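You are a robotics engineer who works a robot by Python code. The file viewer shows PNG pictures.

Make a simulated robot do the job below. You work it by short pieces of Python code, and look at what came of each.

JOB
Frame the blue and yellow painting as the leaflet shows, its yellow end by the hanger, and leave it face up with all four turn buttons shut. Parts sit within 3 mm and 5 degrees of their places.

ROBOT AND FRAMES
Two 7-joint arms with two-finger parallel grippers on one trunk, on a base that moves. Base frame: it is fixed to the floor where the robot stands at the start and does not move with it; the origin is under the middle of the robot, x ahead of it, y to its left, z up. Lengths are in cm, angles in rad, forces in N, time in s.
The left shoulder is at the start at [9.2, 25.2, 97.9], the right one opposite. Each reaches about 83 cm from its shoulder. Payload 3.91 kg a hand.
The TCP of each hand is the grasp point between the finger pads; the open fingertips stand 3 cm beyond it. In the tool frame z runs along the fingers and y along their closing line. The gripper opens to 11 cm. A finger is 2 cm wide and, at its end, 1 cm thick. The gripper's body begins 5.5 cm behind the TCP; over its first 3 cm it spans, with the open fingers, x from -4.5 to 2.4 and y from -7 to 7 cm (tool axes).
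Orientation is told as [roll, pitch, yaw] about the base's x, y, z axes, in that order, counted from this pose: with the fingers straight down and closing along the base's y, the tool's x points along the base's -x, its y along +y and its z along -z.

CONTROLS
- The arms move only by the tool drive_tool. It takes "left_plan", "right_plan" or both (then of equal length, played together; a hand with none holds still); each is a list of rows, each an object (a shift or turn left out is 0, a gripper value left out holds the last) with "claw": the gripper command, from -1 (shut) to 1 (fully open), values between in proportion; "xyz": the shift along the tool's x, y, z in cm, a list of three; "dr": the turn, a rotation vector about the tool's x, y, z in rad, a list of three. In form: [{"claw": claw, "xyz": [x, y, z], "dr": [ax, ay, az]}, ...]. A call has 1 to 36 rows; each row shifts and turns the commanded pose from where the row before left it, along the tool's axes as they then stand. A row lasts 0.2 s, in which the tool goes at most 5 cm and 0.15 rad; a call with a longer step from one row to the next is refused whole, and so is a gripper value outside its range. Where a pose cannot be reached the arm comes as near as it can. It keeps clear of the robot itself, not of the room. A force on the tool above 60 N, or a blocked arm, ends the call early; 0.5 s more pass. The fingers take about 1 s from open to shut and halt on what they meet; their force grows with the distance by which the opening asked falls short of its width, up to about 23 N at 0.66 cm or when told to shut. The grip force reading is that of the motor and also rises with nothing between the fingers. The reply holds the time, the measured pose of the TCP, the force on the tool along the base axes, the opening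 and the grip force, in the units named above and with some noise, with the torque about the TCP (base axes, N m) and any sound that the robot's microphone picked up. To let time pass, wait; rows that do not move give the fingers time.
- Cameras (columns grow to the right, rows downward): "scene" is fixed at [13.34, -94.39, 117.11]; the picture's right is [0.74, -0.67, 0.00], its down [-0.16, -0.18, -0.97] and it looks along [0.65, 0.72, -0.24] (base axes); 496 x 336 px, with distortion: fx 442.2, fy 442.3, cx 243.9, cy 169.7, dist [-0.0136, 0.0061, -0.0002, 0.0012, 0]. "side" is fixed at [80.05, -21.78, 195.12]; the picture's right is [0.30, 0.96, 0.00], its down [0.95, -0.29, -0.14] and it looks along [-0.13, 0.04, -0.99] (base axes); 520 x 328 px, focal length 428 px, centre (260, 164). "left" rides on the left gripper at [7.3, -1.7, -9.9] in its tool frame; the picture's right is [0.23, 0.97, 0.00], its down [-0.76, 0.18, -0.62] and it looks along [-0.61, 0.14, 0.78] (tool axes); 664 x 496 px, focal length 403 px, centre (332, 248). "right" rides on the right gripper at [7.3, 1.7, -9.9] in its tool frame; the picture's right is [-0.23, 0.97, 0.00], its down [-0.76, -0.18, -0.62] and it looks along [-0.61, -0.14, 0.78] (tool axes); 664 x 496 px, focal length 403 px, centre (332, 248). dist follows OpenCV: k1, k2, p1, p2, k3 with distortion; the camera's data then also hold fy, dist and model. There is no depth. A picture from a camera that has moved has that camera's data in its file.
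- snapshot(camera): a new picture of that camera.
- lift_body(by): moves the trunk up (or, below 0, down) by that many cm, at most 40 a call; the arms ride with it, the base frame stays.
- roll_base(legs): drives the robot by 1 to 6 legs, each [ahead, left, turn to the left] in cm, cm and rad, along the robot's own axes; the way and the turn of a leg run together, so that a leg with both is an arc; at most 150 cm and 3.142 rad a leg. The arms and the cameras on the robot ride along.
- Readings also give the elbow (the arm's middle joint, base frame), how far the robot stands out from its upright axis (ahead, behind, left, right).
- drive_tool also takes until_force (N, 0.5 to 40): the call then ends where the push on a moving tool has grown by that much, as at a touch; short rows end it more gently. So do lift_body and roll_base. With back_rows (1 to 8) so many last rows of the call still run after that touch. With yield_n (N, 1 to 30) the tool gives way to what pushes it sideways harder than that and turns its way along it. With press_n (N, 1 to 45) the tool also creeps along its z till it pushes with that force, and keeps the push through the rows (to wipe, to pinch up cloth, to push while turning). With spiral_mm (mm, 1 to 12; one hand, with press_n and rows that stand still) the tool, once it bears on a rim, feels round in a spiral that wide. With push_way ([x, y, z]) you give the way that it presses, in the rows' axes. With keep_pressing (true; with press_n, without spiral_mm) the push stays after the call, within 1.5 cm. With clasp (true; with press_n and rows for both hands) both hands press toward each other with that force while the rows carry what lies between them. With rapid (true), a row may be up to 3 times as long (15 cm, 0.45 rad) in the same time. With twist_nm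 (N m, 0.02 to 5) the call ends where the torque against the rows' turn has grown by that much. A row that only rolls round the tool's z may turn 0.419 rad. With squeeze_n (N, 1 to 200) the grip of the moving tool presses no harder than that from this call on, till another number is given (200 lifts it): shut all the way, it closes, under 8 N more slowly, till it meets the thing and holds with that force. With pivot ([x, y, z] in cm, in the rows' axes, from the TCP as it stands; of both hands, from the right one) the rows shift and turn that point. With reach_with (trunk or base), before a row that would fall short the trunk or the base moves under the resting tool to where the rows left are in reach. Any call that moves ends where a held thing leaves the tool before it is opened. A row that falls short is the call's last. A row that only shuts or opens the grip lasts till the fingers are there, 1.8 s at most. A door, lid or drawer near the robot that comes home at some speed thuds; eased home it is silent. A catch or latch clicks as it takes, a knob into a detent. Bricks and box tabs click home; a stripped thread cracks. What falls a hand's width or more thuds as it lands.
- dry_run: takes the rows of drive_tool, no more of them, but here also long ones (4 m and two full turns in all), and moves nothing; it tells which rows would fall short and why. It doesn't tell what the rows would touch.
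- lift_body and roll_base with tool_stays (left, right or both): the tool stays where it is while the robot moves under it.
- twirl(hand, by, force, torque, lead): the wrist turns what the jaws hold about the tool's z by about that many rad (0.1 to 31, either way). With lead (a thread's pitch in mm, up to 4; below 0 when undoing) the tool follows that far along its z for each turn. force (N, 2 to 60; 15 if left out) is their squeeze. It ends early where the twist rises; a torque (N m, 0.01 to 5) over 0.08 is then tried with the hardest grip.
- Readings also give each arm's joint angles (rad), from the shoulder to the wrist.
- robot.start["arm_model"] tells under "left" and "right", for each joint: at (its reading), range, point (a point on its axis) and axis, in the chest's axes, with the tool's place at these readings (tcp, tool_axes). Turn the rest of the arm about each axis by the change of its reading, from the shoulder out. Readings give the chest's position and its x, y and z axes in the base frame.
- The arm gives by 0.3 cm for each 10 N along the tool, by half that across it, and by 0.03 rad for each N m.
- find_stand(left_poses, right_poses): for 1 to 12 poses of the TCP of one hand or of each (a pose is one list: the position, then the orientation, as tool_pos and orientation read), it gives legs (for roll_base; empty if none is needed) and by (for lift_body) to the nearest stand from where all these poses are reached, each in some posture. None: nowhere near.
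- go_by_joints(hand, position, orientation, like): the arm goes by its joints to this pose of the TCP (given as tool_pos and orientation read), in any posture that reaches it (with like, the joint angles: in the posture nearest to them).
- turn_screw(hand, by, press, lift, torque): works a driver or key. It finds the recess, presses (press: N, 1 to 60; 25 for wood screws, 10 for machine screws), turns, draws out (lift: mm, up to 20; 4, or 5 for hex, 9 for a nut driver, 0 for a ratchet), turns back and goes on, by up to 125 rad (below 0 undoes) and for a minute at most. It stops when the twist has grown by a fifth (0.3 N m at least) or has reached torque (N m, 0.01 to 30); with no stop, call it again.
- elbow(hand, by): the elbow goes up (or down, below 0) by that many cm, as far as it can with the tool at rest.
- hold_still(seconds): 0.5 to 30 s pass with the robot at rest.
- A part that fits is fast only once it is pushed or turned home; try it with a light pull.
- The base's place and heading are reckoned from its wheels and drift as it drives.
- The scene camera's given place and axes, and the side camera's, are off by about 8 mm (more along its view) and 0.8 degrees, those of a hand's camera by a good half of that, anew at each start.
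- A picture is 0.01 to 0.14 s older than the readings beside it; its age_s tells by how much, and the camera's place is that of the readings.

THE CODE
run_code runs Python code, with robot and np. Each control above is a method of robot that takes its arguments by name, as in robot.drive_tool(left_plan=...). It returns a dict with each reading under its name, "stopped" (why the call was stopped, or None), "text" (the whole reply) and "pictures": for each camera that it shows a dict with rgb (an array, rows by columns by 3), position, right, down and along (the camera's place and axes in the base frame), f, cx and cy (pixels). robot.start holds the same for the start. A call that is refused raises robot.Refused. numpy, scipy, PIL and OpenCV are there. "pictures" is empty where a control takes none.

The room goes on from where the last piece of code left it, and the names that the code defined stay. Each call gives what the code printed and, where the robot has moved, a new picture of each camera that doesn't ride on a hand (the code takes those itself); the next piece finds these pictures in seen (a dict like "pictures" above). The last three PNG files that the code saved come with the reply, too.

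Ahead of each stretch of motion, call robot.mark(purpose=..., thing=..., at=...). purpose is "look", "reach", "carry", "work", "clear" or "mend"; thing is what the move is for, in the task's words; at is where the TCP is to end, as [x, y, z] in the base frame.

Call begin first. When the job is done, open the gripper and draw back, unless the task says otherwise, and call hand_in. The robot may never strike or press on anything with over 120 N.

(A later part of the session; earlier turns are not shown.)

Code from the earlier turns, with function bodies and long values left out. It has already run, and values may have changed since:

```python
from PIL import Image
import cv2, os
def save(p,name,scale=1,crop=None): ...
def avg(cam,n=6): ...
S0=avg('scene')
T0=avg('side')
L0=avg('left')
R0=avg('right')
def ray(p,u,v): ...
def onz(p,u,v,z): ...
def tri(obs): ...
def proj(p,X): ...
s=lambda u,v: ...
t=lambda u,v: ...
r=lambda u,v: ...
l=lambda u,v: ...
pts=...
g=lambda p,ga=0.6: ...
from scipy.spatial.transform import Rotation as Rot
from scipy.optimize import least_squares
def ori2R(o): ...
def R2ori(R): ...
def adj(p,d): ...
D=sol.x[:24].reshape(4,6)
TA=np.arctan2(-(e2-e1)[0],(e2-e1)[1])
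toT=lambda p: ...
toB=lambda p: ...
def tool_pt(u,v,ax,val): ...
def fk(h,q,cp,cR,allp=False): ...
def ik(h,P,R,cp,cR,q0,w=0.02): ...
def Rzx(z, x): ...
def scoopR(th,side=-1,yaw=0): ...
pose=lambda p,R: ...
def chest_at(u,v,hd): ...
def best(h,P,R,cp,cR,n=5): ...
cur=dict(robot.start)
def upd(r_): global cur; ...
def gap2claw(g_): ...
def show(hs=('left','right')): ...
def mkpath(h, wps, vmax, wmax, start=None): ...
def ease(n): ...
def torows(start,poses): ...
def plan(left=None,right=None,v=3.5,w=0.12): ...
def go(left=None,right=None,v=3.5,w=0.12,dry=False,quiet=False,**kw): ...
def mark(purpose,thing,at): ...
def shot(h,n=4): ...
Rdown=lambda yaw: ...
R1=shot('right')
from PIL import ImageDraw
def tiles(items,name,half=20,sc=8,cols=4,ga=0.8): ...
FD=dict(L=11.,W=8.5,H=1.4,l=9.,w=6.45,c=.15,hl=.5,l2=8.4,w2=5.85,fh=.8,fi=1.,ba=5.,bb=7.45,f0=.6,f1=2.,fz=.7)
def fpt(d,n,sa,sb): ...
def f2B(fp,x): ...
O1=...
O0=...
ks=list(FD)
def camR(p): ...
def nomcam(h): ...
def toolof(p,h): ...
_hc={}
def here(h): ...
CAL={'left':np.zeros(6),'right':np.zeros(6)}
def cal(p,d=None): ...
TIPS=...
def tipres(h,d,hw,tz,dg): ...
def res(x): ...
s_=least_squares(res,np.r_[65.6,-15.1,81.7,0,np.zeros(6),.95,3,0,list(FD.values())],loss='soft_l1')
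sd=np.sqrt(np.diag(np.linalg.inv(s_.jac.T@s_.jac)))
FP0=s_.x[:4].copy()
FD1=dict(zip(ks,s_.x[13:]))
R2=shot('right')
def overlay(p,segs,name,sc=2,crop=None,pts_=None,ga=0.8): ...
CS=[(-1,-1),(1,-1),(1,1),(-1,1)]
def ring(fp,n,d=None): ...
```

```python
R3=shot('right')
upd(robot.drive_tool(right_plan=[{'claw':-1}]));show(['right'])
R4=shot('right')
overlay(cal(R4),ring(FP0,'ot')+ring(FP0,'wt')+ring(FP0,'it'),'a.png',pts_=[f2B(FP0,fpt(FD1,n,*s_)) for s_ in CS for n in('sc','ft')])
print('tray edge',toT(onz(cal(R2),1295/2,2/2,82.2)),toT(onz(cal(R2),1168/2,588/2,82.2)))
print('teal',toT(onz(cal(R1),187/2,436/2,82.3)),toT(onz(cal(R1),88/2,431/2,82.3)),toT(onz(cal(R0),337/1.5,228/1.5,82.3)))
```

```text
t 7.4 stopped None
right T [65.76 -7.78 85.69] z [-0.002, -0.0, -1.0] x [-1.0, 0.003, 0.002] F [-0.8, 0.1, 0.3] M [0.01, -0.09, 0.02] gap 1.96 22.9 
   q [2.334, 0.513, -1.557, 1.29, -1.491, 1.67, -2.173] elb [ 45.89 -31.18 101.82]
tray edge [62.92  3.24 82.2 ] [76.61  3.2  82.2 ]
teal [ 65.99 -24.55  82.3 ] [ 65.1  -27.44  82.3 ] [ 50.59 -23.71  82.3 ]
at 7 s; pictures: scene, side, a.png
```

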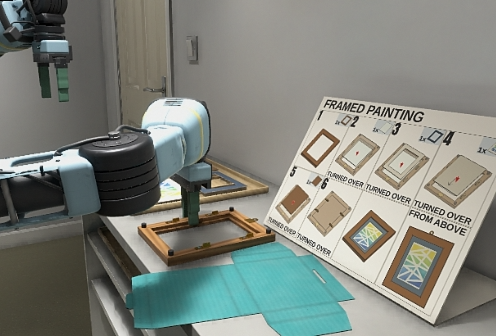

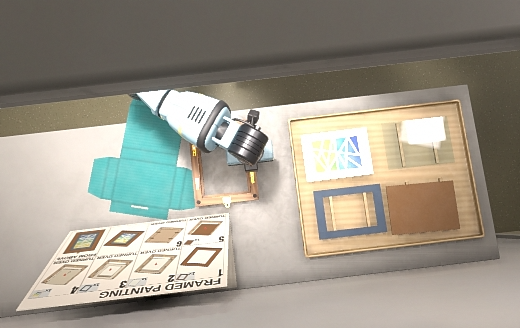

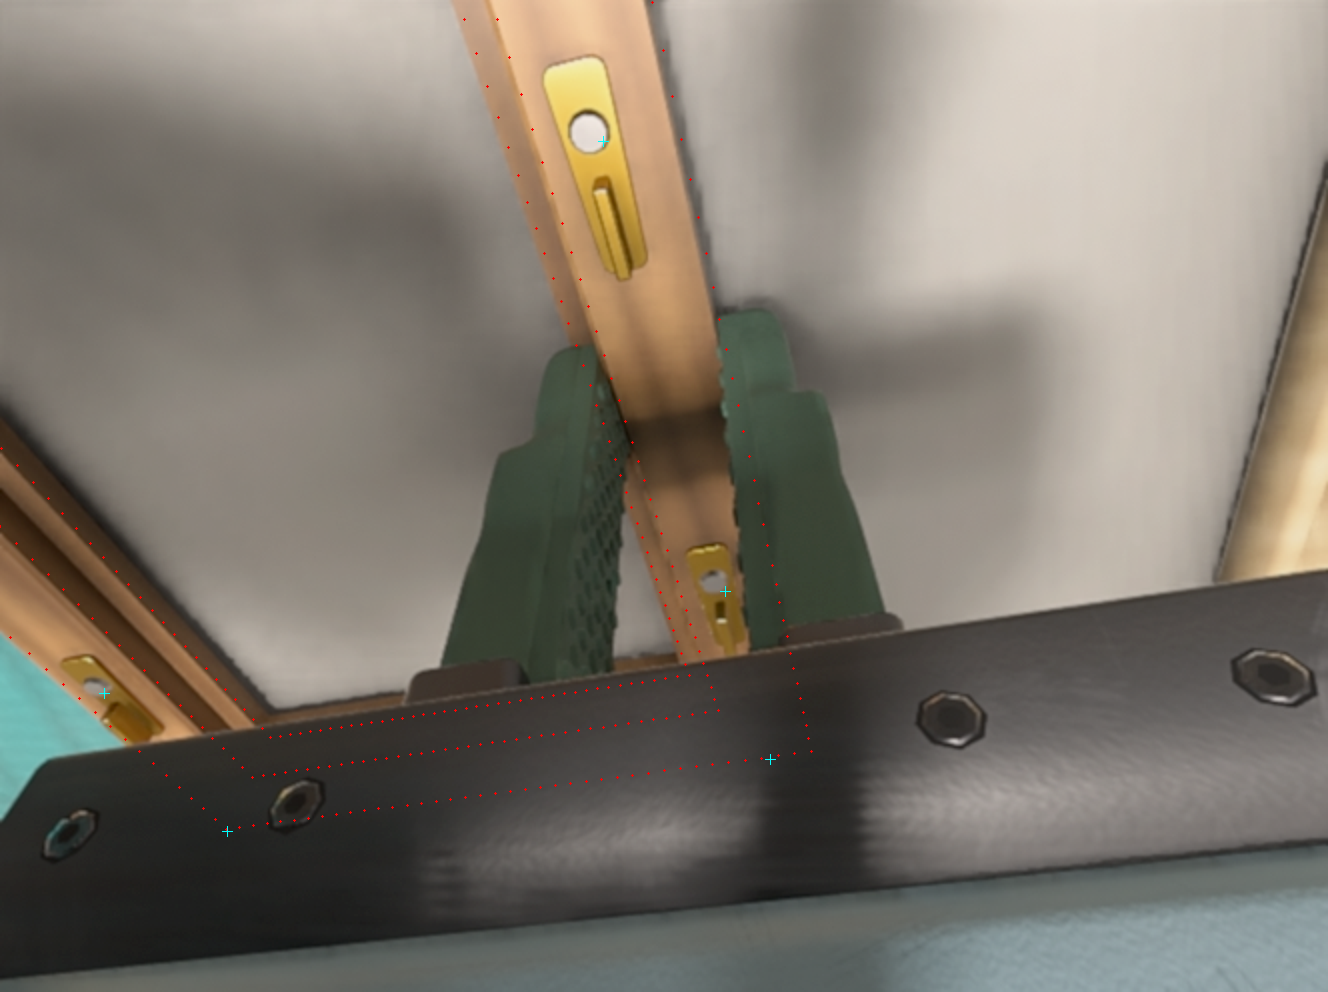

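```python
L1=shot('left')
print(L0['position'],L1['position'],L0['along'].tolist(),L1['along'].tolist(),cur['left_tool_pos'],cur['right_tool_pos'],toT(cur['right_tool_pos']))
def shift(a,b,box):
    A=a['rgb'][box[1]:box[3],box[0]:box[2]].mean(2);B=b['rgb'][box[1]:box[3],box[0]:box[2]].mean(2)
    w=np.eye(2,3,dtype=np.float32);return cv2.findTransformECC(A.astype(np.float32),B.astype(np.float32),w,cv2.MOTION_TRANSLATION)[1][:,2]
print(shift(L0,L1,(180,150,440,300)),shift(L0,L1,(150,310,230,370)))
print(shift(R3,R4,(560,100,664,280)),shift(R3,R4,(260,20,340,150)),shift(R3,R4,(440,330,510,390)),shift(R0,R4,(440,330,510,390)))
```

```text
[ 41.55  13.03 119.46] [ 41.54  13.03 119.46] [0.6079, 0.1411, -0.7813] [0.608, 0.1411, -0.7813] [48.94, 14.66, 109.57] [63.29, -19.67, 85.78] [65.82 -7.77 85.78]
[-0.   -0.03] [0.01 0.02]
[0.91 0.11] [-3.38 -1.24] [-0.01 -0.  ] [-0.11 -0.04]
at 7 s; pictures: none, as the robot has not moved
```

```python
LOG=[]
def three(h):
    a=(np.array(cur[h+'_tool_pos'],float),ori2R(cur[h+'_orientation']))
    b=toolof(robot.snapshot(camera=h)['pictures'][h],h)
    c=fk(h,cur[h+'_joint angles'],np.array(cur['chest position']),Rot.from_matrix(np.array(cur['chest axes']).T).as_matrix())
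    return a,b,c
def here(h):
    if _hc.get(h,(None,))[0]!=cur['t']:
        t3=three(h);LOG.append((h,cur['t'],t3,cur[h+'_joint angles']))
        _hc[h]=(cur['t'],(.25*t3[0][0]+.25*t3[1][0]+.5*t3[2][0],Rot.from_matrix([x[1] for x in t3]).mean().as_matrix()),t3)
    return _hc[h][1]
_hc.clear()
for q in([2.457,0.555,-1.517,1.386,-1.396,1.785,-2.105],[2.363,0.504,-1.55,1.267,-1.47,1.702,-2.183],[2.334,0.513,-1.557,1.293,-1.491,1.67,-2.171],cur['right_joint angles']): print(toT(fk('right',q,np.array(cur['chest position']),np.array(cur['chest axes']).T)[0]))
print([toT(x[0]) for x in three('right')])
p0=toT(here('right')[0]);c0=p0+[0,-7.34,0];c1=np.array([64.0,-10.6,p0[2]])
wps=[(p0+[0,0,1.3],Rdown(0))]
for a in np.linspace(0,1,7)[1:]:
    yaw=-90*a;c=c0+(c1-c0)*a+[0,0,2.8 if a<1 else 1.2]
    wps.append((c+7.34*np.array([-np.sin(np.radians(yaw)),np.cos(np.radians(yaw)),0]),Rdown(yaw)))
end=c1+[7.34,0,0]
mark('carry','frame',end)
go(right=wps,v=1.5,w=0.11)
R5=shot('right');save(R5,'a.png',1.5)
print([toT(x[0]) for x in three('right')])
```

```text
[62.6  -8.19 93.26]
[65.83 -7.66 87.65]
[65.73 -7.56 85.81]
[65.8  -7.61 85.81]
[array([65.82, -7.77, 85.78]), array([65.76, -7.78, 85.69]), array([65.8 , -7.61, 85.81])]
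t 11.4 stopped None
right T [ 71.4  -10.67  86.98] z [0.004, -0.0, -1.0] x [0.002, 1.0, -0.0] F [0.1, 0.2, -2.4] M [-0.02, -0.12, 0.01] gap 1.96 22.9 
   q [2.349, 0.436, -1.566, 0.969, -1.508, 1.688, -0.848] elb [ 46.28 -28.62 102.33]
["right joints allow a turn about the tool's z of: [3.84, -2.094]"]
[array([ 71.32, -10.63,  86.95]), array([ 71.56, -10.79,  87.04]), array([ 71.36, -10.64,  86.97])]
at 11 s; pictures: scene, side, a.png
```

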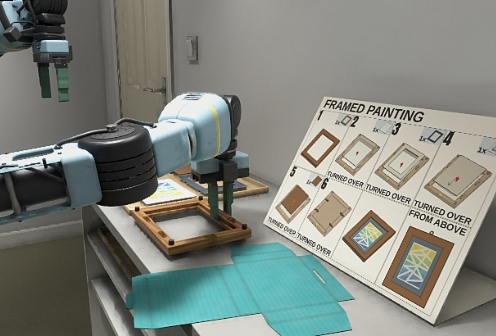

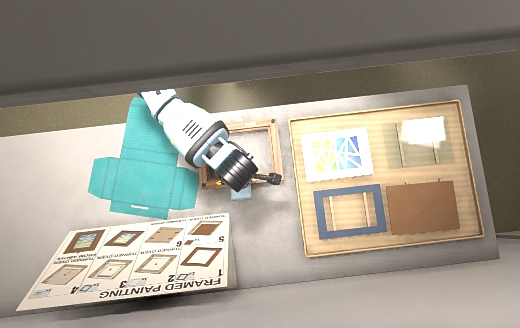

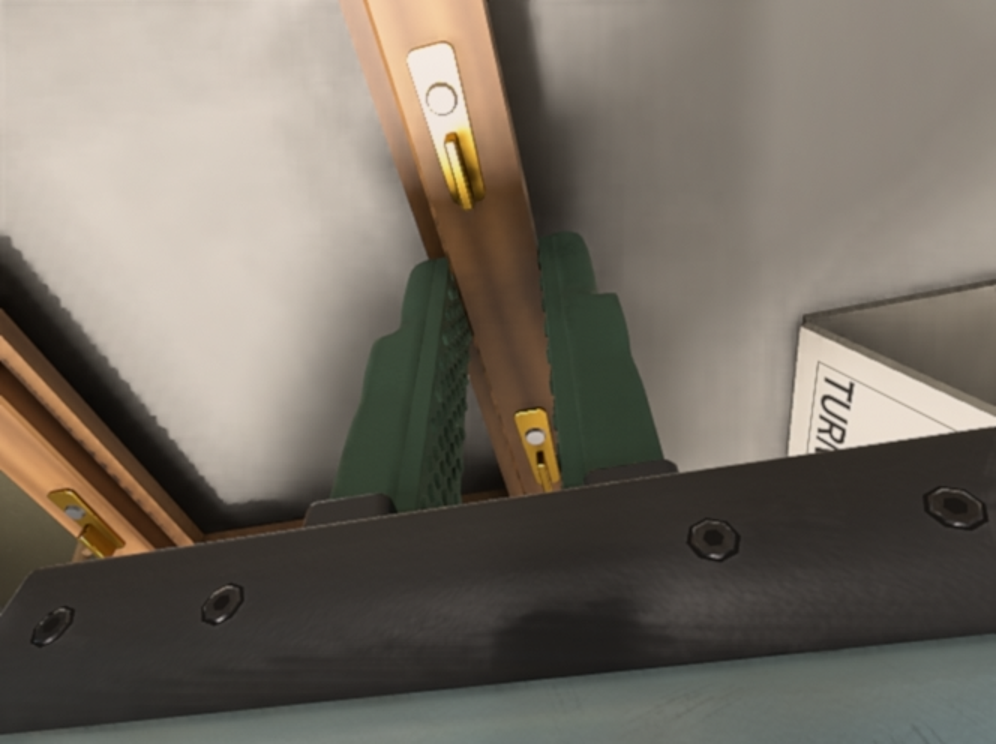

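```python
go(right=[([71.36,-10.62,85.76],Rdown(-90))],v=0.5)
mark('clear','frame',[71.36,-10.62,90])
upd(robot.drive_tool(right_plan=[{'claw':gap2claw(3.2)}]));show(['right'])
R6=shot('right')
def Rtilt(yaw,fwd=0,left=0):
    a=np.radians(yaw);return Rzx([np.tan(np.radians(fwd)),np.tan(np.radians(left)),-1],[-np.cos(a),-np.sin(a),0])
LP=[pose([66.4,52,95],scoopR(25)),pose([66.4,44.5,89],scoopR(25)),pose([83.7,48,92],scoopR(25)),pose([82.4,24,89],scoopR(25)),pose([64,-3,90],scoopR(25))]
RP=[pose([66.4,28,86],Rtilt(10,0,10)),pose([83.5,26.5,86],Rtilt(10,0,10)),pose([82,7.5,86],Rtilt(10,0,10)),pose([67,6,86],Rtilt(10,0,10)),pose([59,-15,97],Rtilt(0,10,0)),pose([56.7,-6,86.5],Rdown(-90)),pose([56.7,-15,86.5],Rdown(0))]
for stand in[(20,20,-0.08),(20,17,0)]:
    cp,cR=chest_at(*stand);print(stand)
    for h,PP in(('left',LP),('right',RP)):
        for p in PP:
            q,e,m,el=best(h,np.array(p[:3]),ori2R(p[3:]),cp,cR,1);print(h,toT(p[:3]),q,round(e,3),round(m,2),el)
```

```text
t 12.8 stopped None
right T [ 71.27 -10.56  85.78] z [0.001, 0.002, -1.0] x [0.001, 1.0, 0.002] F [-0.5, 0.5, -1.3] M [0.01, -0.08, 0.02] gap 1.96 23.0 
   q [2.33, 0.442, -1.567, 0.983, -1.513, 1.67, -0.841] elb [ 46.31 -28.76 101.33]
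["right joints allow a turn about the tool's z of: [3.84, -2.094]"]
t 13.4 stopped None
right T [ 71.27 -10.53  85.79] z [0.001, 0.002, -1.0] x [0.001, 1.0, 0.002] F [0.1, -0.3, 0.2] M [0.0, 0.01, 0.0] gap 3.17 0.0 
   q [2.33, 0.44, -1.567, 0.981, -1.513, 1.67, -0.841] elb [ 46.31 -28.76 101.33]
(20, 20, -0.08)
left [66.4 52.  95. ] [ 0.9   1.53 -0.06  1.85 -0.5   1.33 -2.8 ] 0.003 0.2 [37.21 77.28 97.05]
left [66.4 44.5 89. ] [ 1.82  1.49 -1.18  2.02 -0.55  1.03 -2.85] 0.004 0.16 [39.45 76.79 96.83]
left [83.7 48.  92. ] [ 2.11  1.02 -1.33  1.19 -0.58  1.41 -2.93] 0.004 0.07 [53.31 69.48 96.62]
left [82.4 24.  89. ] [ 2.18  0.73 -1.55  1.48 -0.63  0.83 -2.71] 0.003 0.3 [59.62 62.06 97.2 ]
left [64. -3. 90.] [ 2.22  0.19 -1.57  1.8  -1.82  0.45 -1.3 ] 0.0 0.59 [64.66 45.08 98.  ]
right [66.4 28.  86. ] [ 2.4   0.   -1.57  1.54 -1.37  1.4  -1.85] 0.001 0.4 [ 60.08  -5.5  103.99]
right [83.5 26.5 86. ] [ 2.34 -0.33 -1.59  0.47 -1.33  1.54 -2.59] 0.012 0.08 [ 58.52   5.22 101.85]
right [82.   7.5 86. ] [ 2.35  0.32 -1.6   1.21 -1.33  1.51 -2.5 ] 0.0 0.5 [ 58.75 -15.96 102.41]
right [67.  6. 86.] [ 2.35  0.63 -1.53  1.94 -1.37  1.48 -2.08] 0.0 0.53 [ 54.14 -25.22 101.94]
right [ 59. -15.  97.] [ 2.58  1.22 -1.37  2.19 -1.28  1.83 -2.21] 0.002 0.18 [ 37.77 -37.03 103.62]
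right [56.7 -6.  86.5] [ 2.52  1.02 -1.63  2.35 -1.32  1.6  -0.33] 0.002 0.17 [ 44.06 -34.11 103.74]
right [ 56.7 -15.   86.5] [ 2.52  1.29 -1.64  2.3  -1.36  1.68 -2.2 ] 0.002 0.22 [ 36.31 -37.8  101.38]
(20, 17, 0)
left [66.4 52.  95. ] [ 1.88  1.43 -1.04  1.73 -0.51  1.41 -2.83] 0.003 0.17 [36.65 74.81 96.94]
left [66.4 44.5 89. ] [ 2.01  1.38 -1.37  1.91 -0.53  1.11 -2.89] 0.004 0.11 [38.25 74.4  96.71]
left [83.7 48.  92. ] [ 2.12  0.86 -1.3   1.   -0.61  1.53 -2.97] 0.004 0.03 [53.03 65.68 96.49]
left [82.4 24.  89. ] [ 2.18  0.64 -1.54  1.38 -0.6   0.91 -2.77] 0.004 0.24 [57.71 59.75 96.99]
left [64. -3. 90.] [ 2.22  0.17 -1.57  1.8  -1.68  0.44 -1.45] 0.0 0.58 [62.56 45.06 98.  ]
right [66.4 28.  86. ] [ 2.39  0.02 -1.57  1.54 -1.38  1.4  -1.79] 0.0 0.42 [ 62.06  -5.85 103.92]
right [83.5 26.5 86. ] [ 2.35 -0.24 -1.6   0.59 -1.33  1.52 -2.48] 0.005 0.16 [ 60.62   2.64 102.05]
right [82.   7.5 86. ] [ 2.35  0.39 -1.58  1.3  -1.36  1.51 -2.4 ] 0.0 0.5 [ 60.88 -18.15 102.11]
right [67.  6. 86.] [ 2.34  0.67 -1.51  1.99 -1.38  1.48 -1.98] 0.0 0.52 [ 57.04 -26.36 101.74]
right [ 59. -15.  97.] [ 2.58  1.27 -1.32  2.27 -1.24  1.86 -2.08] 0.002 0.15 [ 40.93 -39.04 103.19]
right [56.7 -6.  86.5] [ 2.52  1.05 -1.61  2.41 -1.3   1.61 -0.2 ] 0.002 0.1 [ 47.69 -35.46 103.6 ]
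right [ 56.7 -15.   86.5] [ 2.51  1.35 -1.6   2.39 -1.34  1.7  -2.09] 0.002 0.13 [ 39.15 -39.96 100.86]
at 13 s; pictures: scene, side
```

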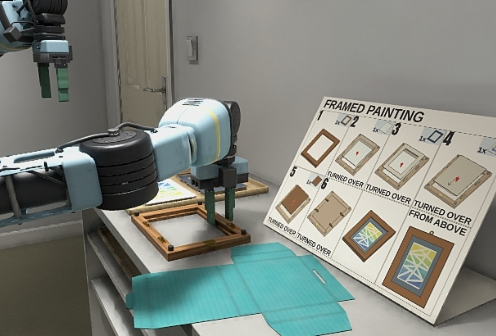

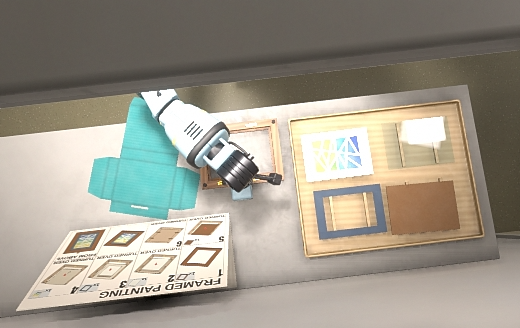

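```python
STAND=(20,21,0.0)
Mst=Rot.from_euler('z',TA+STAND[2]).as_matrix();pst=toB([STAND[0],STAND[1],0])
def pre(p,R): return toT(Mst.T@(toB(p)-pst)),Mst.T@R
lw=[(*pre([66.4,52,96],scoopR(35)),11)]
rw=[([71.27,-10.55,89.5],Rdown(-90),3.2),(*pre([62,24,96],Rtilt(10,5,8)),0)]
print(lw[0][0],rw[1][0])
go(left=lw,right=rw,dry=True)
print(cur['robot x, y, heading'])
```

```text
[39.95 38.96 96.  ] [40.74 10.63 96.  ]
every row is in reach
[0.11, -0.06, 0.004]
at 13 s; pictures: scene, side
```

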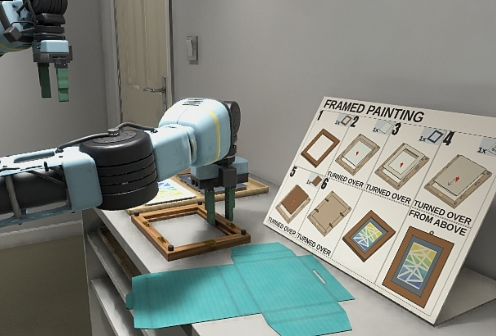

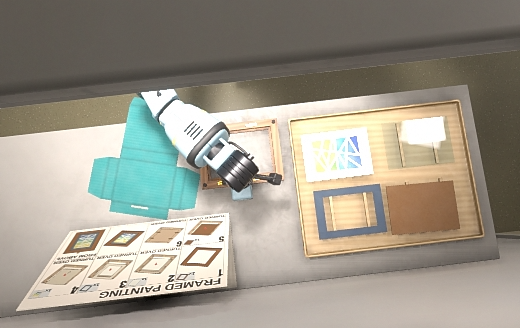

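```python
mark('reach','glass',[66.4,46,90])
go(left=lw,right=rw,v=3,w=0.12)
print(cur['stands out'],cur['chest position'])
L2=shot('left');R7=shot('right');save(L2,'a.png',1.5);save(R7,'b.png',1.5)
T1=avg('side');S1=avg('scene')
```

```text
t 17.9 stopped None
left T [40.05 38.98 95.84] z [0.152, -0.805, -0.574] x [-0.983, -0.185, -0.001] F [0.8, -0.7, -0.1] M [0.01, -0.02, -0.04] gap 10.97 0.0 
   q [2.1, 1.365, -1.173, 1.831, -0.679, 1.372, -2.632] elb [ 8.18 59.63 98.16]
right T [40.65 10.78 95.75] z [0.059, 0.146, -0.988] x [-0.937, -0.334, -0.105] F [-0.4, 0.3, -0.7] M [0.0, 0.01, 0.02] gap 0.0 17.6 
   q [2.494, 0.216, -1.351, 1.836, -1.326, 1.635, -1.635] elb [ 45.53 -21.49 108.07]
["left joints allow a turn about the tool's z of: [0.349, -5.76]", "right joints allow a turn about the tool's z of: [4.712, -1.396]"]
[51.5, 32.2, 64.0, 35.3] [7.63, 0.07, 99.2]
at 18 s; pictures: scene, side, a.png, b.png
```

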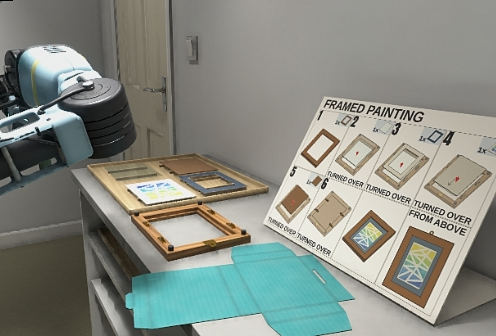

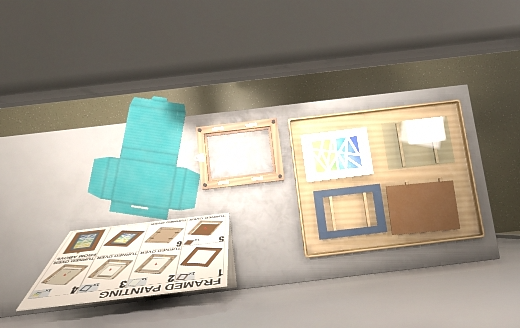

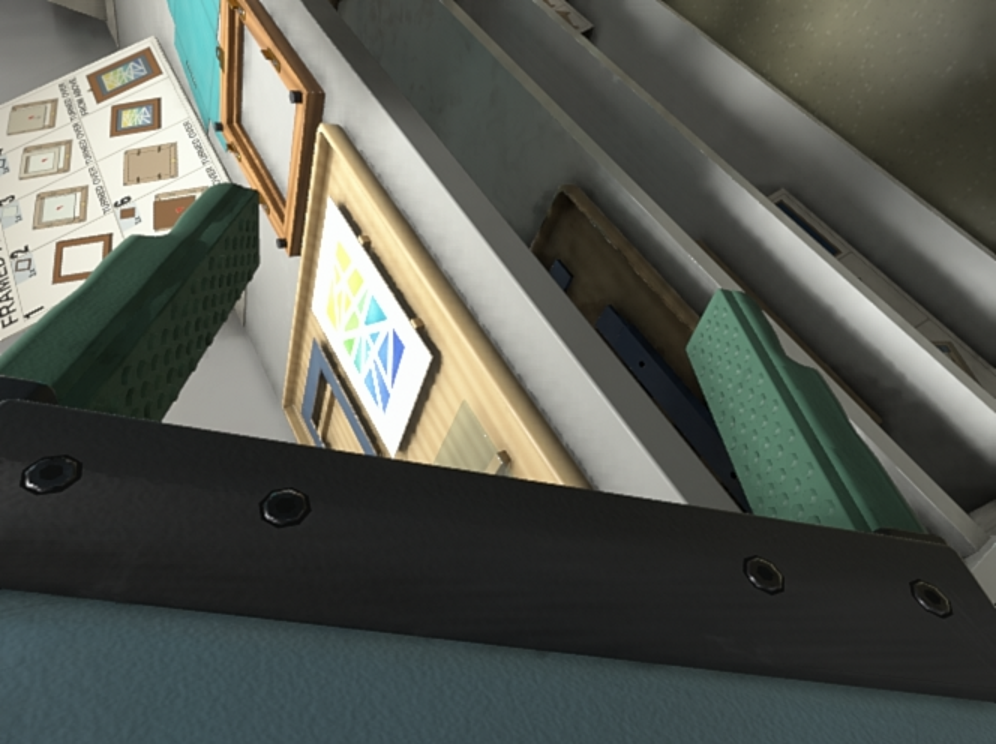

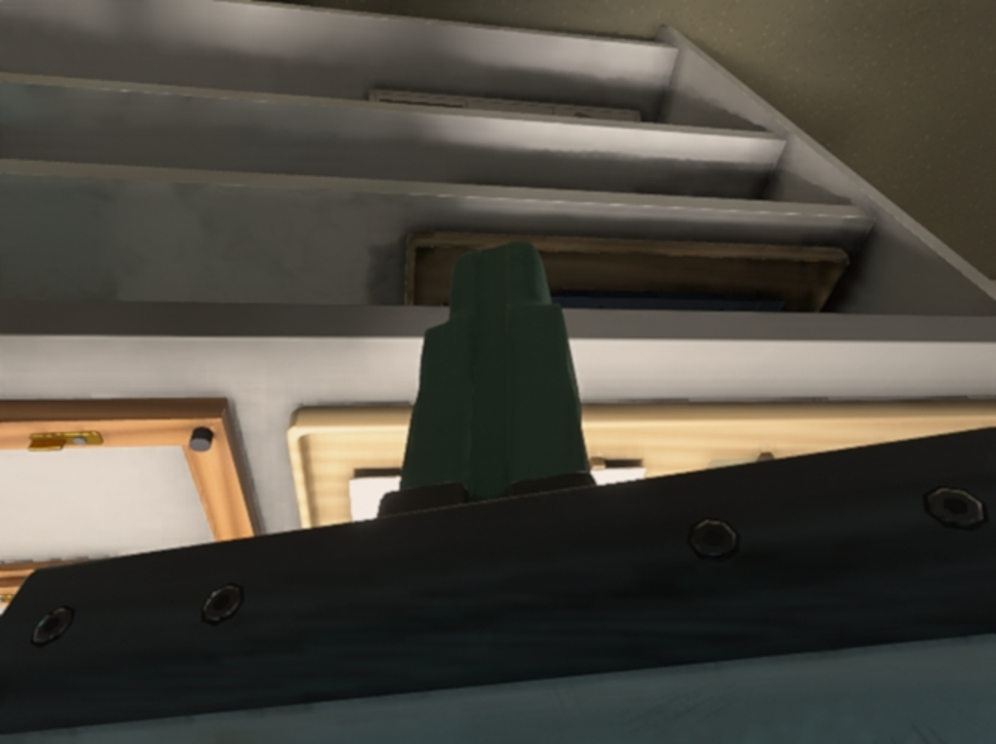

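```python
def leg_for(dx,dy,th):
    V=np.array([[np.sin(th)/th,-(1-np.cos(th))/th],[(1-np.cos(th))/th,np.sin(th)/th]]) if abs(th)>1e-4 else np.eye(2)
    return [float(a) for a in np.linalg.solve(V,[dx,dy])]+[float(th)]
lg=leg_for(pst[0],pst[1],TA);print(lg)
r_=upd(robot.roll_base(legs=[lg]));show();print(cur['robot x, y, heading'],cur['chest position'],cur['chest axes'])
for h in('left','right'): print([toT(x[0]) for x in three(h)])
L3=shot('left');R8=shot('right');save(L3,'a.png',2);save(R8,'b.png',2)
```

```text
[21.873553609542107, 19.102858825222658, -0.18379892817106142]
t 20.3 stopped None
left T [66.53 52.15 95.94] z [-0.001, -0.819, -0.574] x [-1.0, 0.003, -0.002] F [0.3, -1.1, 0.5] M [-0.02, -0.01, -0.02] gap 10.97 0.1 
   q [2.101, 1.363, -1.173, 1.833, -0.679, 1.372, -2.63] elb [39.27 78.41 97.99]
right T [61.83 24.36 95.72] z [0.085, 0.133, -0.987] x [-0.983, -0.153, -0.105] F [0.0, -0.1, -0.1] M [0.02, -0.03, 0.01] gap 0.0 18.0 
   q [2.494, 0.216, -1.351, 1.838, -1.326, 1.634, -1.634] elb [ 61.07  -8.33 107.55]
[23.66, 17.44, -0.187] [30.94, 15.95, 99.12] [[0.7868, -0.1497, -0.5988], [0.187, 0.9824, 0.0002], [0.5882, -0.1121, 0.8009]]
[array([66.66, 52.28, 96.06]), array([66.55, 52.21, 95.95]), array([66.46, 52.06, 95.88])]
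[array([61.85, 24.37, 95.69]), array([61.94, 24.33, 95.76]), array([61.76, 24.37, 95.72])]
at 20 s; pictures: scene, side, a.png, b.png
```

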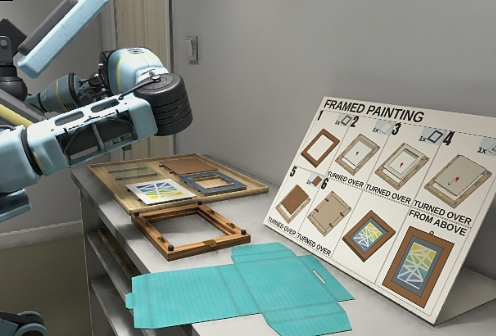

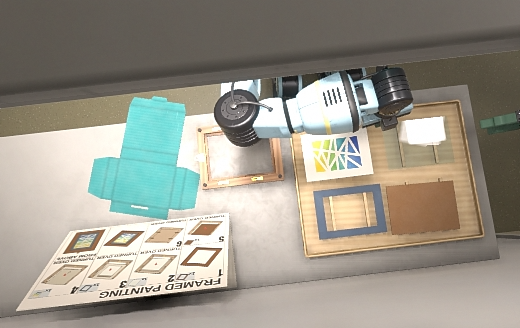

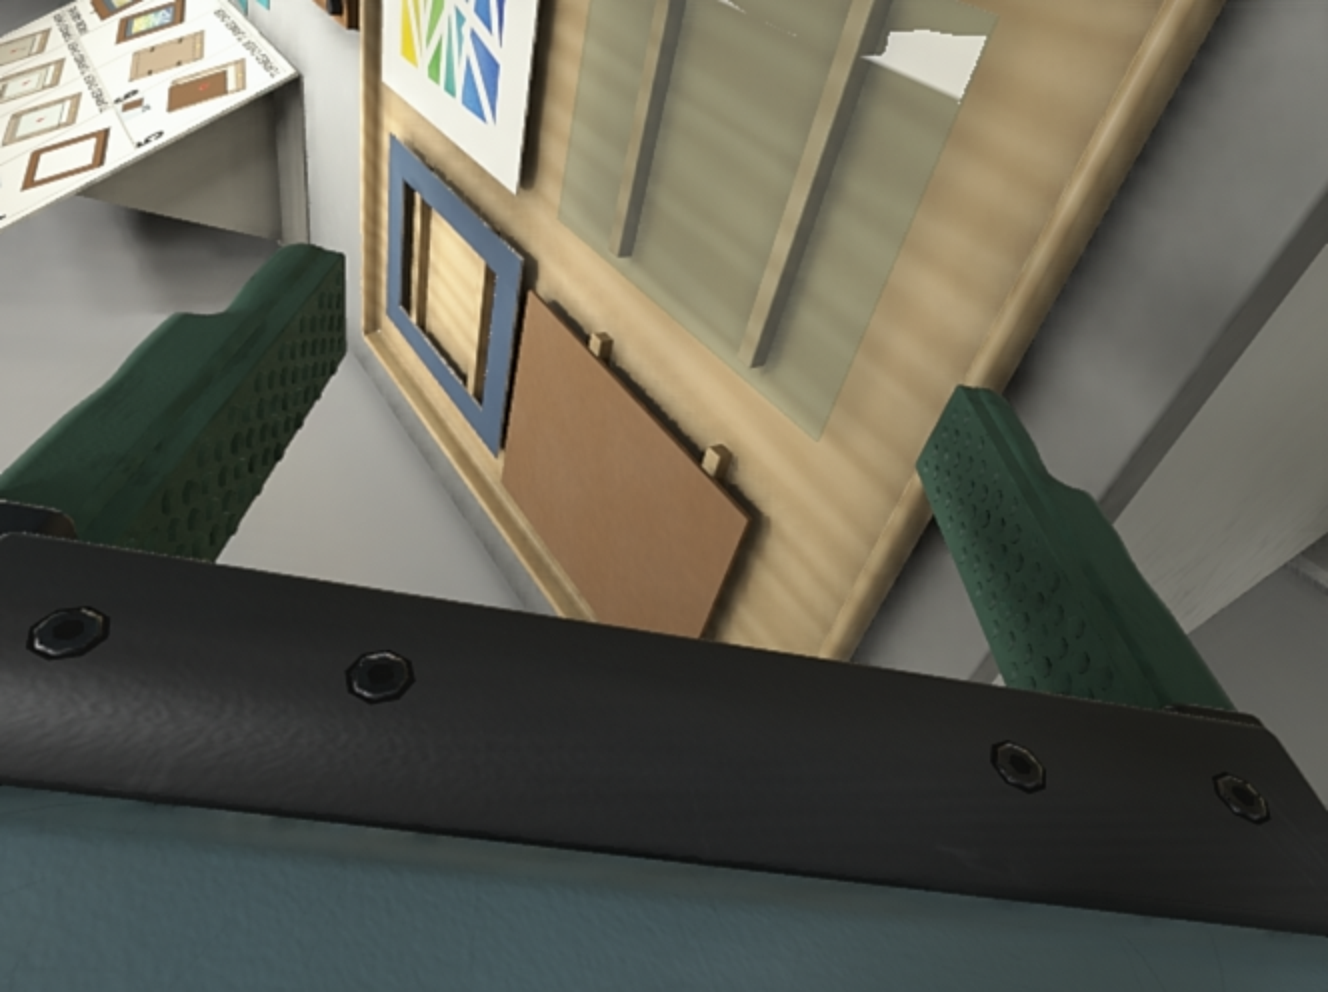

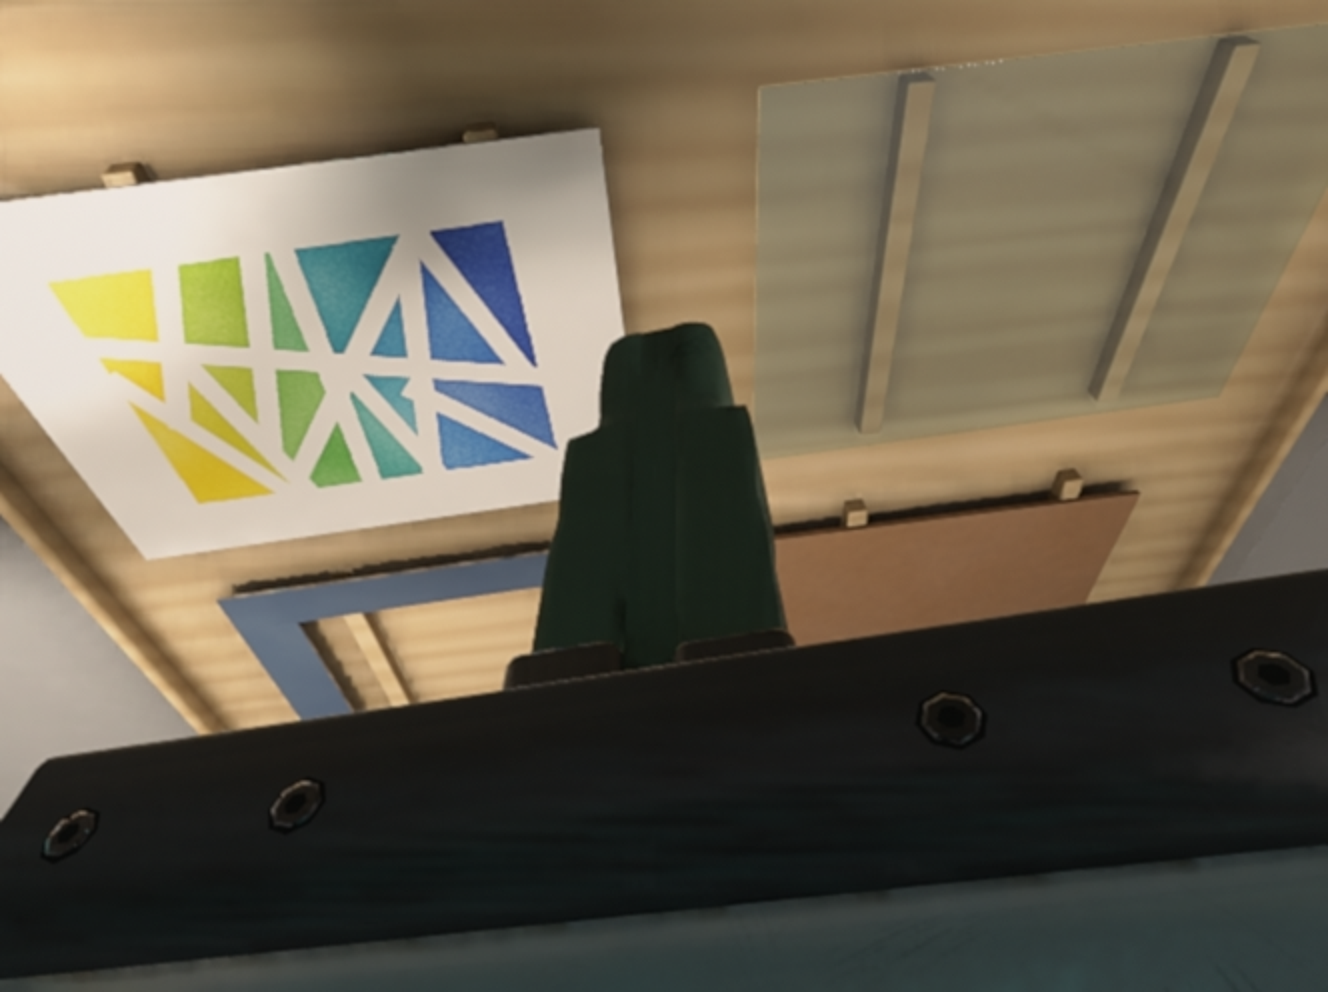

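```python
a=[(L3,409.5,220),(L3,279,108),(L3,497.5,9),(L3,374,259),(L3,358,229),(L3,300,172),(L3,374,181),(L3,310,127),(L3,257,96),(L3,195.5,67.5),(L3,247.5,63),(L3,265,145),(L3,261,130),(L3,248,227),(L3,191,40),(L3,207.5,35)]
tiles(a,'a.png',ga=1)
b=[(R8,610,198),(R8,380,43.5),(R8,569,246),(R8,534,243),(R8,427,257),(R8,551,199),(R8,435,215),(R8,620,22),(R8,458,40),(R8,300,64),(R8,278,224),(R8,109,300),(R8,73,280),(R8,100,251),(R8,62,88),(R8,240,67)]
tiles(b,'b.png',ga=1)
```

```text
at 20 s; pictures: a.png, b.png
```

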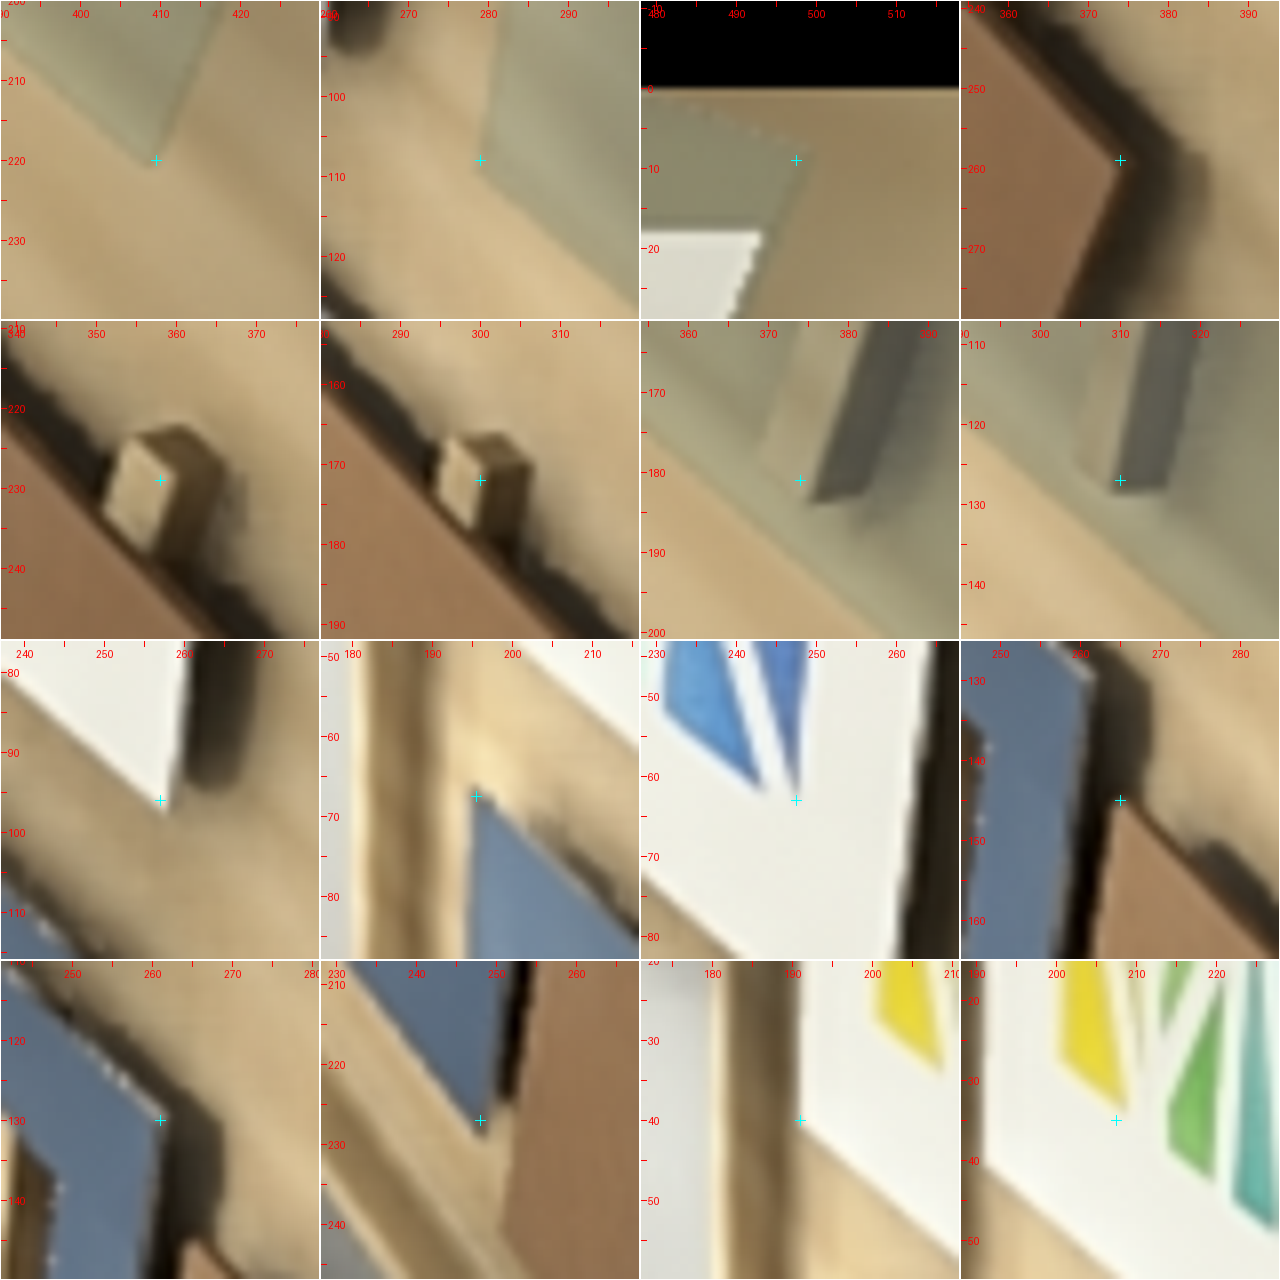

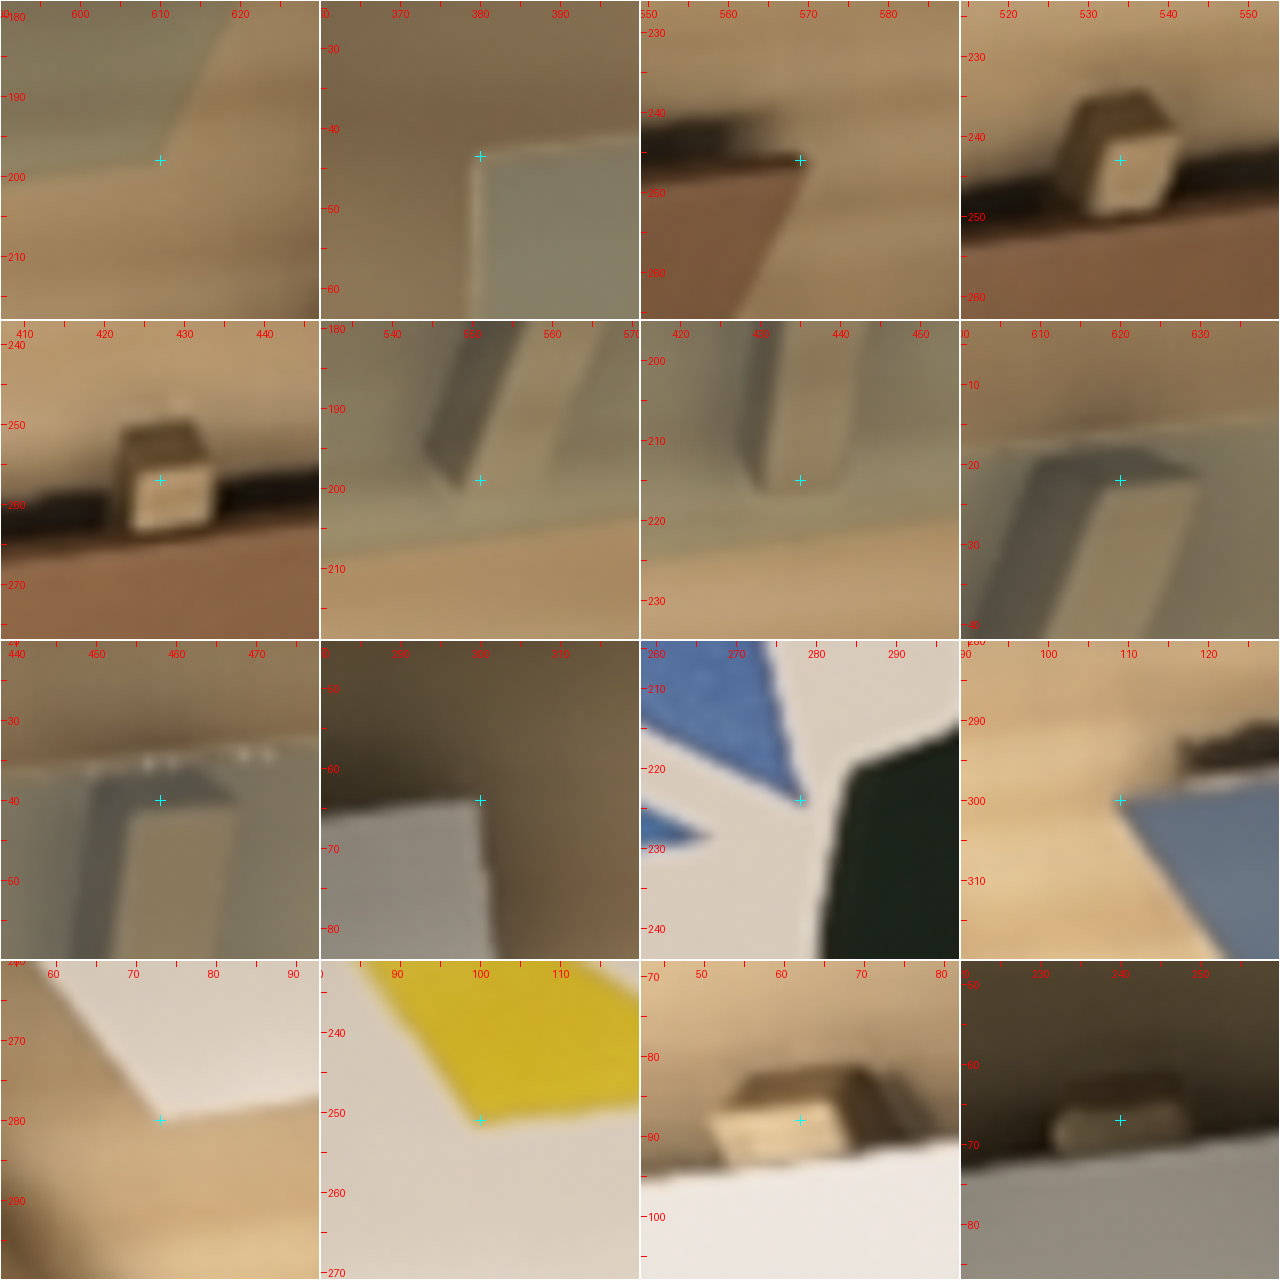

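```python
def cal(p,d=None,e=None,od=None):
    d=CAL[p['hand']] if d is None else d;P,R=p['tool']
    if e is not None: P=P+e[:3];R=Rot.from_rotvec(e[3:]).as_matrix()@R
    if od is not None: M=Rot.from_euler('z',od[2]).as_matrix();P=M@(P-pst)+pst+[od[0],od[1],0];R=M@R
    t_,R_=nomcam(p['hand']);Rc_=R@Rot.from_rotvec(d[3:]).as_matrix()@R_
    return {**p,'position':P+R@(t_+d[:3]),'right':Rc_[:,0],'down':Rc_[:,1],'along':Rc_[:,2]}
R0['tool']=(np.array([38.30,-20.14,108.30]),R0['tool'][1]);L0['tool']=(np.array([48.955,14.70,109.60]),L0['tool'][1])
R1['tool']=(toB([62.57,-8.215,93.31]),R1['tool'][1]);R2['tool']=(toB([65.86,-7.70,87.62]),R2['tool'][1])
O2=[('sc',-1,1,303.7,46.5),('sc',1,1,358.8,260.8),('sc',1,-1,70.5,313),('wt',1,1,355.5,321.5),('it',1,-1,145.5,339)]
PN=['glass','paint','mat','back'];TH=dict(glass=.2,paint=.1,mat=.15,back=.25)
PO=[(L3,'glass',1,1,409,221),(L3,'glass',1,-1,278.7,109),(L3,'glass',-1,1,498,8),(L3,'back',-1,1,374.2,260),(L3,'back',-1,-1,264,145),(L3,'paint',1,1,257.7,97.8),(L3,'paint',1,-1,190.8,40.7),(L3,'mat',-1,-1,195,66.8),(L3,'mat',-1,1,261,129.7),(L3,'mat',1,1,248.3,229.3),
(R8,'glass',1,1,610,198.5),(R8,'glass',-1,-1,379.3,42.7),(R8,'back',-1,1,570.3,246.5),(R8,'paint',-1,1,300,63.7),(R8,'mat',-1,-1,108.5,300.3),(R8,'paint',1,-1,73,280.3),
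(L0,'paint',-1,-1,40+166/3,50+235/3),(L0,'paint',-1,1,40+713/3,50+427/3),(L0,'paint',1,1,40+614/3,50+677/3),(L0,'glass',-1,-1,40+828/3,50+459/3),(L0,'glass',-1,1,40+1251/3,50+609/3),(L0,'glass',1,1,40+1091/3,50+812/3),(L0,'glass',1,-1,40+714/3,50+694/3),(L0,'mat',-1,1,40+624/3,50+726/3),
(L2,'paint',-1,-1,329/1.5,196/1.5),(L2,'paint',-1,1,433/1.5,357/1.5),(L2,'glass',-1,-1,464/1.5,400/1.5),(R0,'paint',-1,-1,776/1.5,348/1.5),(R7,'paint',-1,-1,349/1.5,478/1.5)]
for k,(n,a_,b_) in {'paint near yellow':('paint',-1,-1),'paint near blue':('paint',-1,1),'paint far blue':('paint',1,1),'paint far yel':('paint',1,-1),**{f'{n} {x} {y}':(n,a_,b_) for n in('mat','back','glass') for x,a_ in(('near',-1),('far',1)) for y,b_ in(('right',-1),('left',1))}}.items():
    for p,u,v in pts[k]:
        if p is S0 or p is T0: PO.append((p,n,a_,b_,u,v))
# slat corners: (slat id, end -1 near/+1 far, side -1 right/+1 left, top?)
SO=[(L3,0,-1,-1,1,353.6,223.2),(L3,0,-1,1,1,360,228.3),(L3,0,-1,-1,0,360.5,222),(L3,0,-1,1,0,366.3,227.3),(R8,0,-1,-1,1,532,240.7),(R8,0,-1,1,1,541.7,239.6),(R8,0,-1,-1,0,528.3,235.2),(R8,0,-1,1,0,537.5,234),
(L3,1,-1,-1,1,295.5,166.3),(L3,1,-1,1,1,300.6,170.8),(L3,1,-1,-1,0,302,166),(L3,1,-1,1,0,306.5,170),(R8,1,-1,-1,1,423.7,255.9),(R8,1,-1,1,1,433.7,254.8),(R8,1,-1,-1,0,421.8,250.3),(R8,1,-1,1,0,431.2,249.5),
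(L3,2,1,1,1,375.2,184),(L3,2,1,1,0,382,182.7),(R8,2,1,-1,1,548.5,200.2),(R8,2,1,-1,0,543.8,195.5),(R8,2,-1,-1,1,617.8,22.5),(R8,2,-1,1,1,630,21.3),(R8,2,-1,-1,0,609.5,19),
(L3,3,1,1,1,309,128.7),(L3,3,1,1,0,315.8,128.3),(R8,3,1,-1,1,430,216.7),(R8,3,-1,-1,1,454.3,41.5),(R8,3,-1,1,1,467.7,40.3),(R8,3,-1,-1,0,449.3,37.3),(R8,3,-1,1,0,463,36)]
shots=[R0,R1,R2,R7,L0,L2,L3,R8];premove=shots[:6]
V=dict(cl=np.zeros(6),cr=CAL['right'].copy(),e=np.zeros(48),od=np.zeros(3),S=D[0].copy(),T=D[1].copy(),tip=np.array([.95,3,0]),fp=FP0.copy(),fd=np.array([FD1[k] for k in ks]),
 pl=np.array([66.4,37,0,67,15,0,82.4,16.3,0,83.6,35.5,0.]),ps=np.array([6.3,8.85,83.2,82.6]),sl=np.array([82,40,82,31,66.3,41,66.3,32,5.9,.3]))
def pack(V): return np.concatenate(list(V.values()))
def unpack(x,V):
    o={};i=0
    for k,v in V.items(): o[k]=x[i:i+len(v)];i+=len(v)
    return o
def res(x):
    v=unpack(x,V);d=dict(zip(ks,v['fd']));r_=[];C={id(S0):adj(S0,v['S']),id(T0):adj(T0,v['T'])}
    for i,p in enumerate(shots): C[id(p)]=cal(p,v['cl'] if p['hand']=='left' else v['cr'],v['e'][6*i:6*i+6],v['od'] if i<6 else None)
    for p,O in((R0,O0[:-2]),(R1,O1),(R2,O2)):
        r_+=list(((proj(C[id(p)],f2B(v['fp'],[fpt(d,*o[:3]) for o in O]))-[o[3:] for o in O])*2).ravel())
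    for p,n,a_,b_,u,w in PO:
        c=v['pl'][3*PN.index(n):][:3];x_,y_=a_*v['ps'][0],b_*v['ps'][1]
        r_+=list((proj(C[id(p)],toB([c[0]+x_*np.cos(c[2])-y_*np.sin(c[2]),c[1]+x_*np.sin(c[2])+y_*np.cos(c[2]),v['ps'][2]+TH[n]]))[0]-[u,w])*1.6)
    for p,i,e_,s__,tp,u,w in SO:
        r_+=list((proj(C[id(p)],toB([v['sl'][2*i]+e_*v['sl'][8],v['sl'][2*i+1]+s__*v['sl'][9],v['ps'][2] if tp else v['ps'][3]]))[0]-[u,w])*1.5)
    r_+=tipres('right',v['cr'],*v['tip'])+tipres('left',v['cl'],*v['tip'])
    for k in('cl','cr'): r_+=list(v[k]/[.3,.3,.3,.006,.006,.006])
    for k in('S','T'): r_+=list(v[k]/[.9,.9,.9,.014,.014,.014])
    r_+=list(v['e']/np.tile([.06]*3+[.0012]*3,8))+list(v['od']/[.5,.5,.01])+[(v['tip'][1]-3)/.1,v['tip'][2]/.05,(v['fp'][2]+d['hl']+v['tip'][1]-85.72)/.1]
    return np.array(r_)
s_=least_squares(res,pack(V),loss='soft_l1',x_scale='jac',max_nfev=25)
BA=unpack(s_.x,V);SD=unpack(np.sqrt(np.diag(np.linalg.inv(s_.jac.T@s_.jac))),V)
print(s_.cost,s_.fun.std(),len(s_.fun))
for k in BA: print(k,BA[k].round(3).tolist(),'' if k in('e','S','T','fd') else SD[k].round(3).tolist())
print(ks)
```

```text
48.84231576994166 0.5900832747635111 354
cl [-0.048, 0.108, -0.198, -0.005, -0.001, 0.001] [0.06, 0.042, 0.108, 0.002, 0.002, 0.002]
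cr [0.042, -0.102, 0.091, 0.001, -0.008, 0.003] [0.056, 0.034, 0.105, 0.002, 0.002, 0.002]
e [0.027, -0.011, 0.018, 0.0, -0.0, -0.001, -0.005, 0.008, 0.04, -0.0, -0.0, 0.0, -0.005, 0.043, -0.02, 0.001, -0.0, -0.0, 0.003, -0.025, 0.011, -0.0, -0.0, -0.0, 0.0, 0.014, -0.001, 0.0, -0.0, -0.0, -0.016, -0.02, -0.004, -0.0, 0.0, -0.0, -0.01, 0.051, -0.002, 0.0, -0.0, 0.0, 0.005, -0.064, -0.039, -0.002, 0.0, -0.0] 
od [0.177, 0.211, -0.002] [0.105, 0.177, 0.003]
S [1.146, 1.009, 0.108, -0.02, 0.004, 0.023] 
T [-0.152, -0.253, 0.854, -0.001, -0.002, 0.001] 
tip [0.941, 2.942, 0.061] [0.015, 0.098, 0.036]
fp [65.717, -14.765, 82.235, -0.004] [0.163, 0.13, 0.125, 0.004]
fd [10.927, 8.355, 1.346, 8.884, 6.328, 0.132, 0.525, 8.307, 5.751, 0.692, 0.971, 4.484, 7.305, 0.63, 2.015, 0.608] 
pl [66.744, 37.372, -0.002, 67.352, 15.41, 0.006, 82.744, 16.712, -0.0, 83.951, 35.748, -0.026] [0.08, 0.085, 0.003, 0.089, 0.099, 0.003, 0.126, 0.113, 0.005, 0.12, 0.096, 0.004]
ps [6.349, 8.925, 83.068, 82.385] [0.027, 0.029, 0.078, 0.082]
sl [82.781, 41.83, 82.735, 32.812, 66.747, 41.882, 66.74, 32.856, 5.962, 0.38] [0.11, 0.089, 0.111, 0.086, 0.082, 0.09, 0.081, 0.082, 0.024, 0.011]
['L', 'W', 'H', 'l', 'w', 'c', 'hl', 'l2', 'w2', 'fh', 'fi', 'ba', 'bb', 'f0', 'f1', 'fz']
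at 20 s; pictures: none, as the robot has not moved
```

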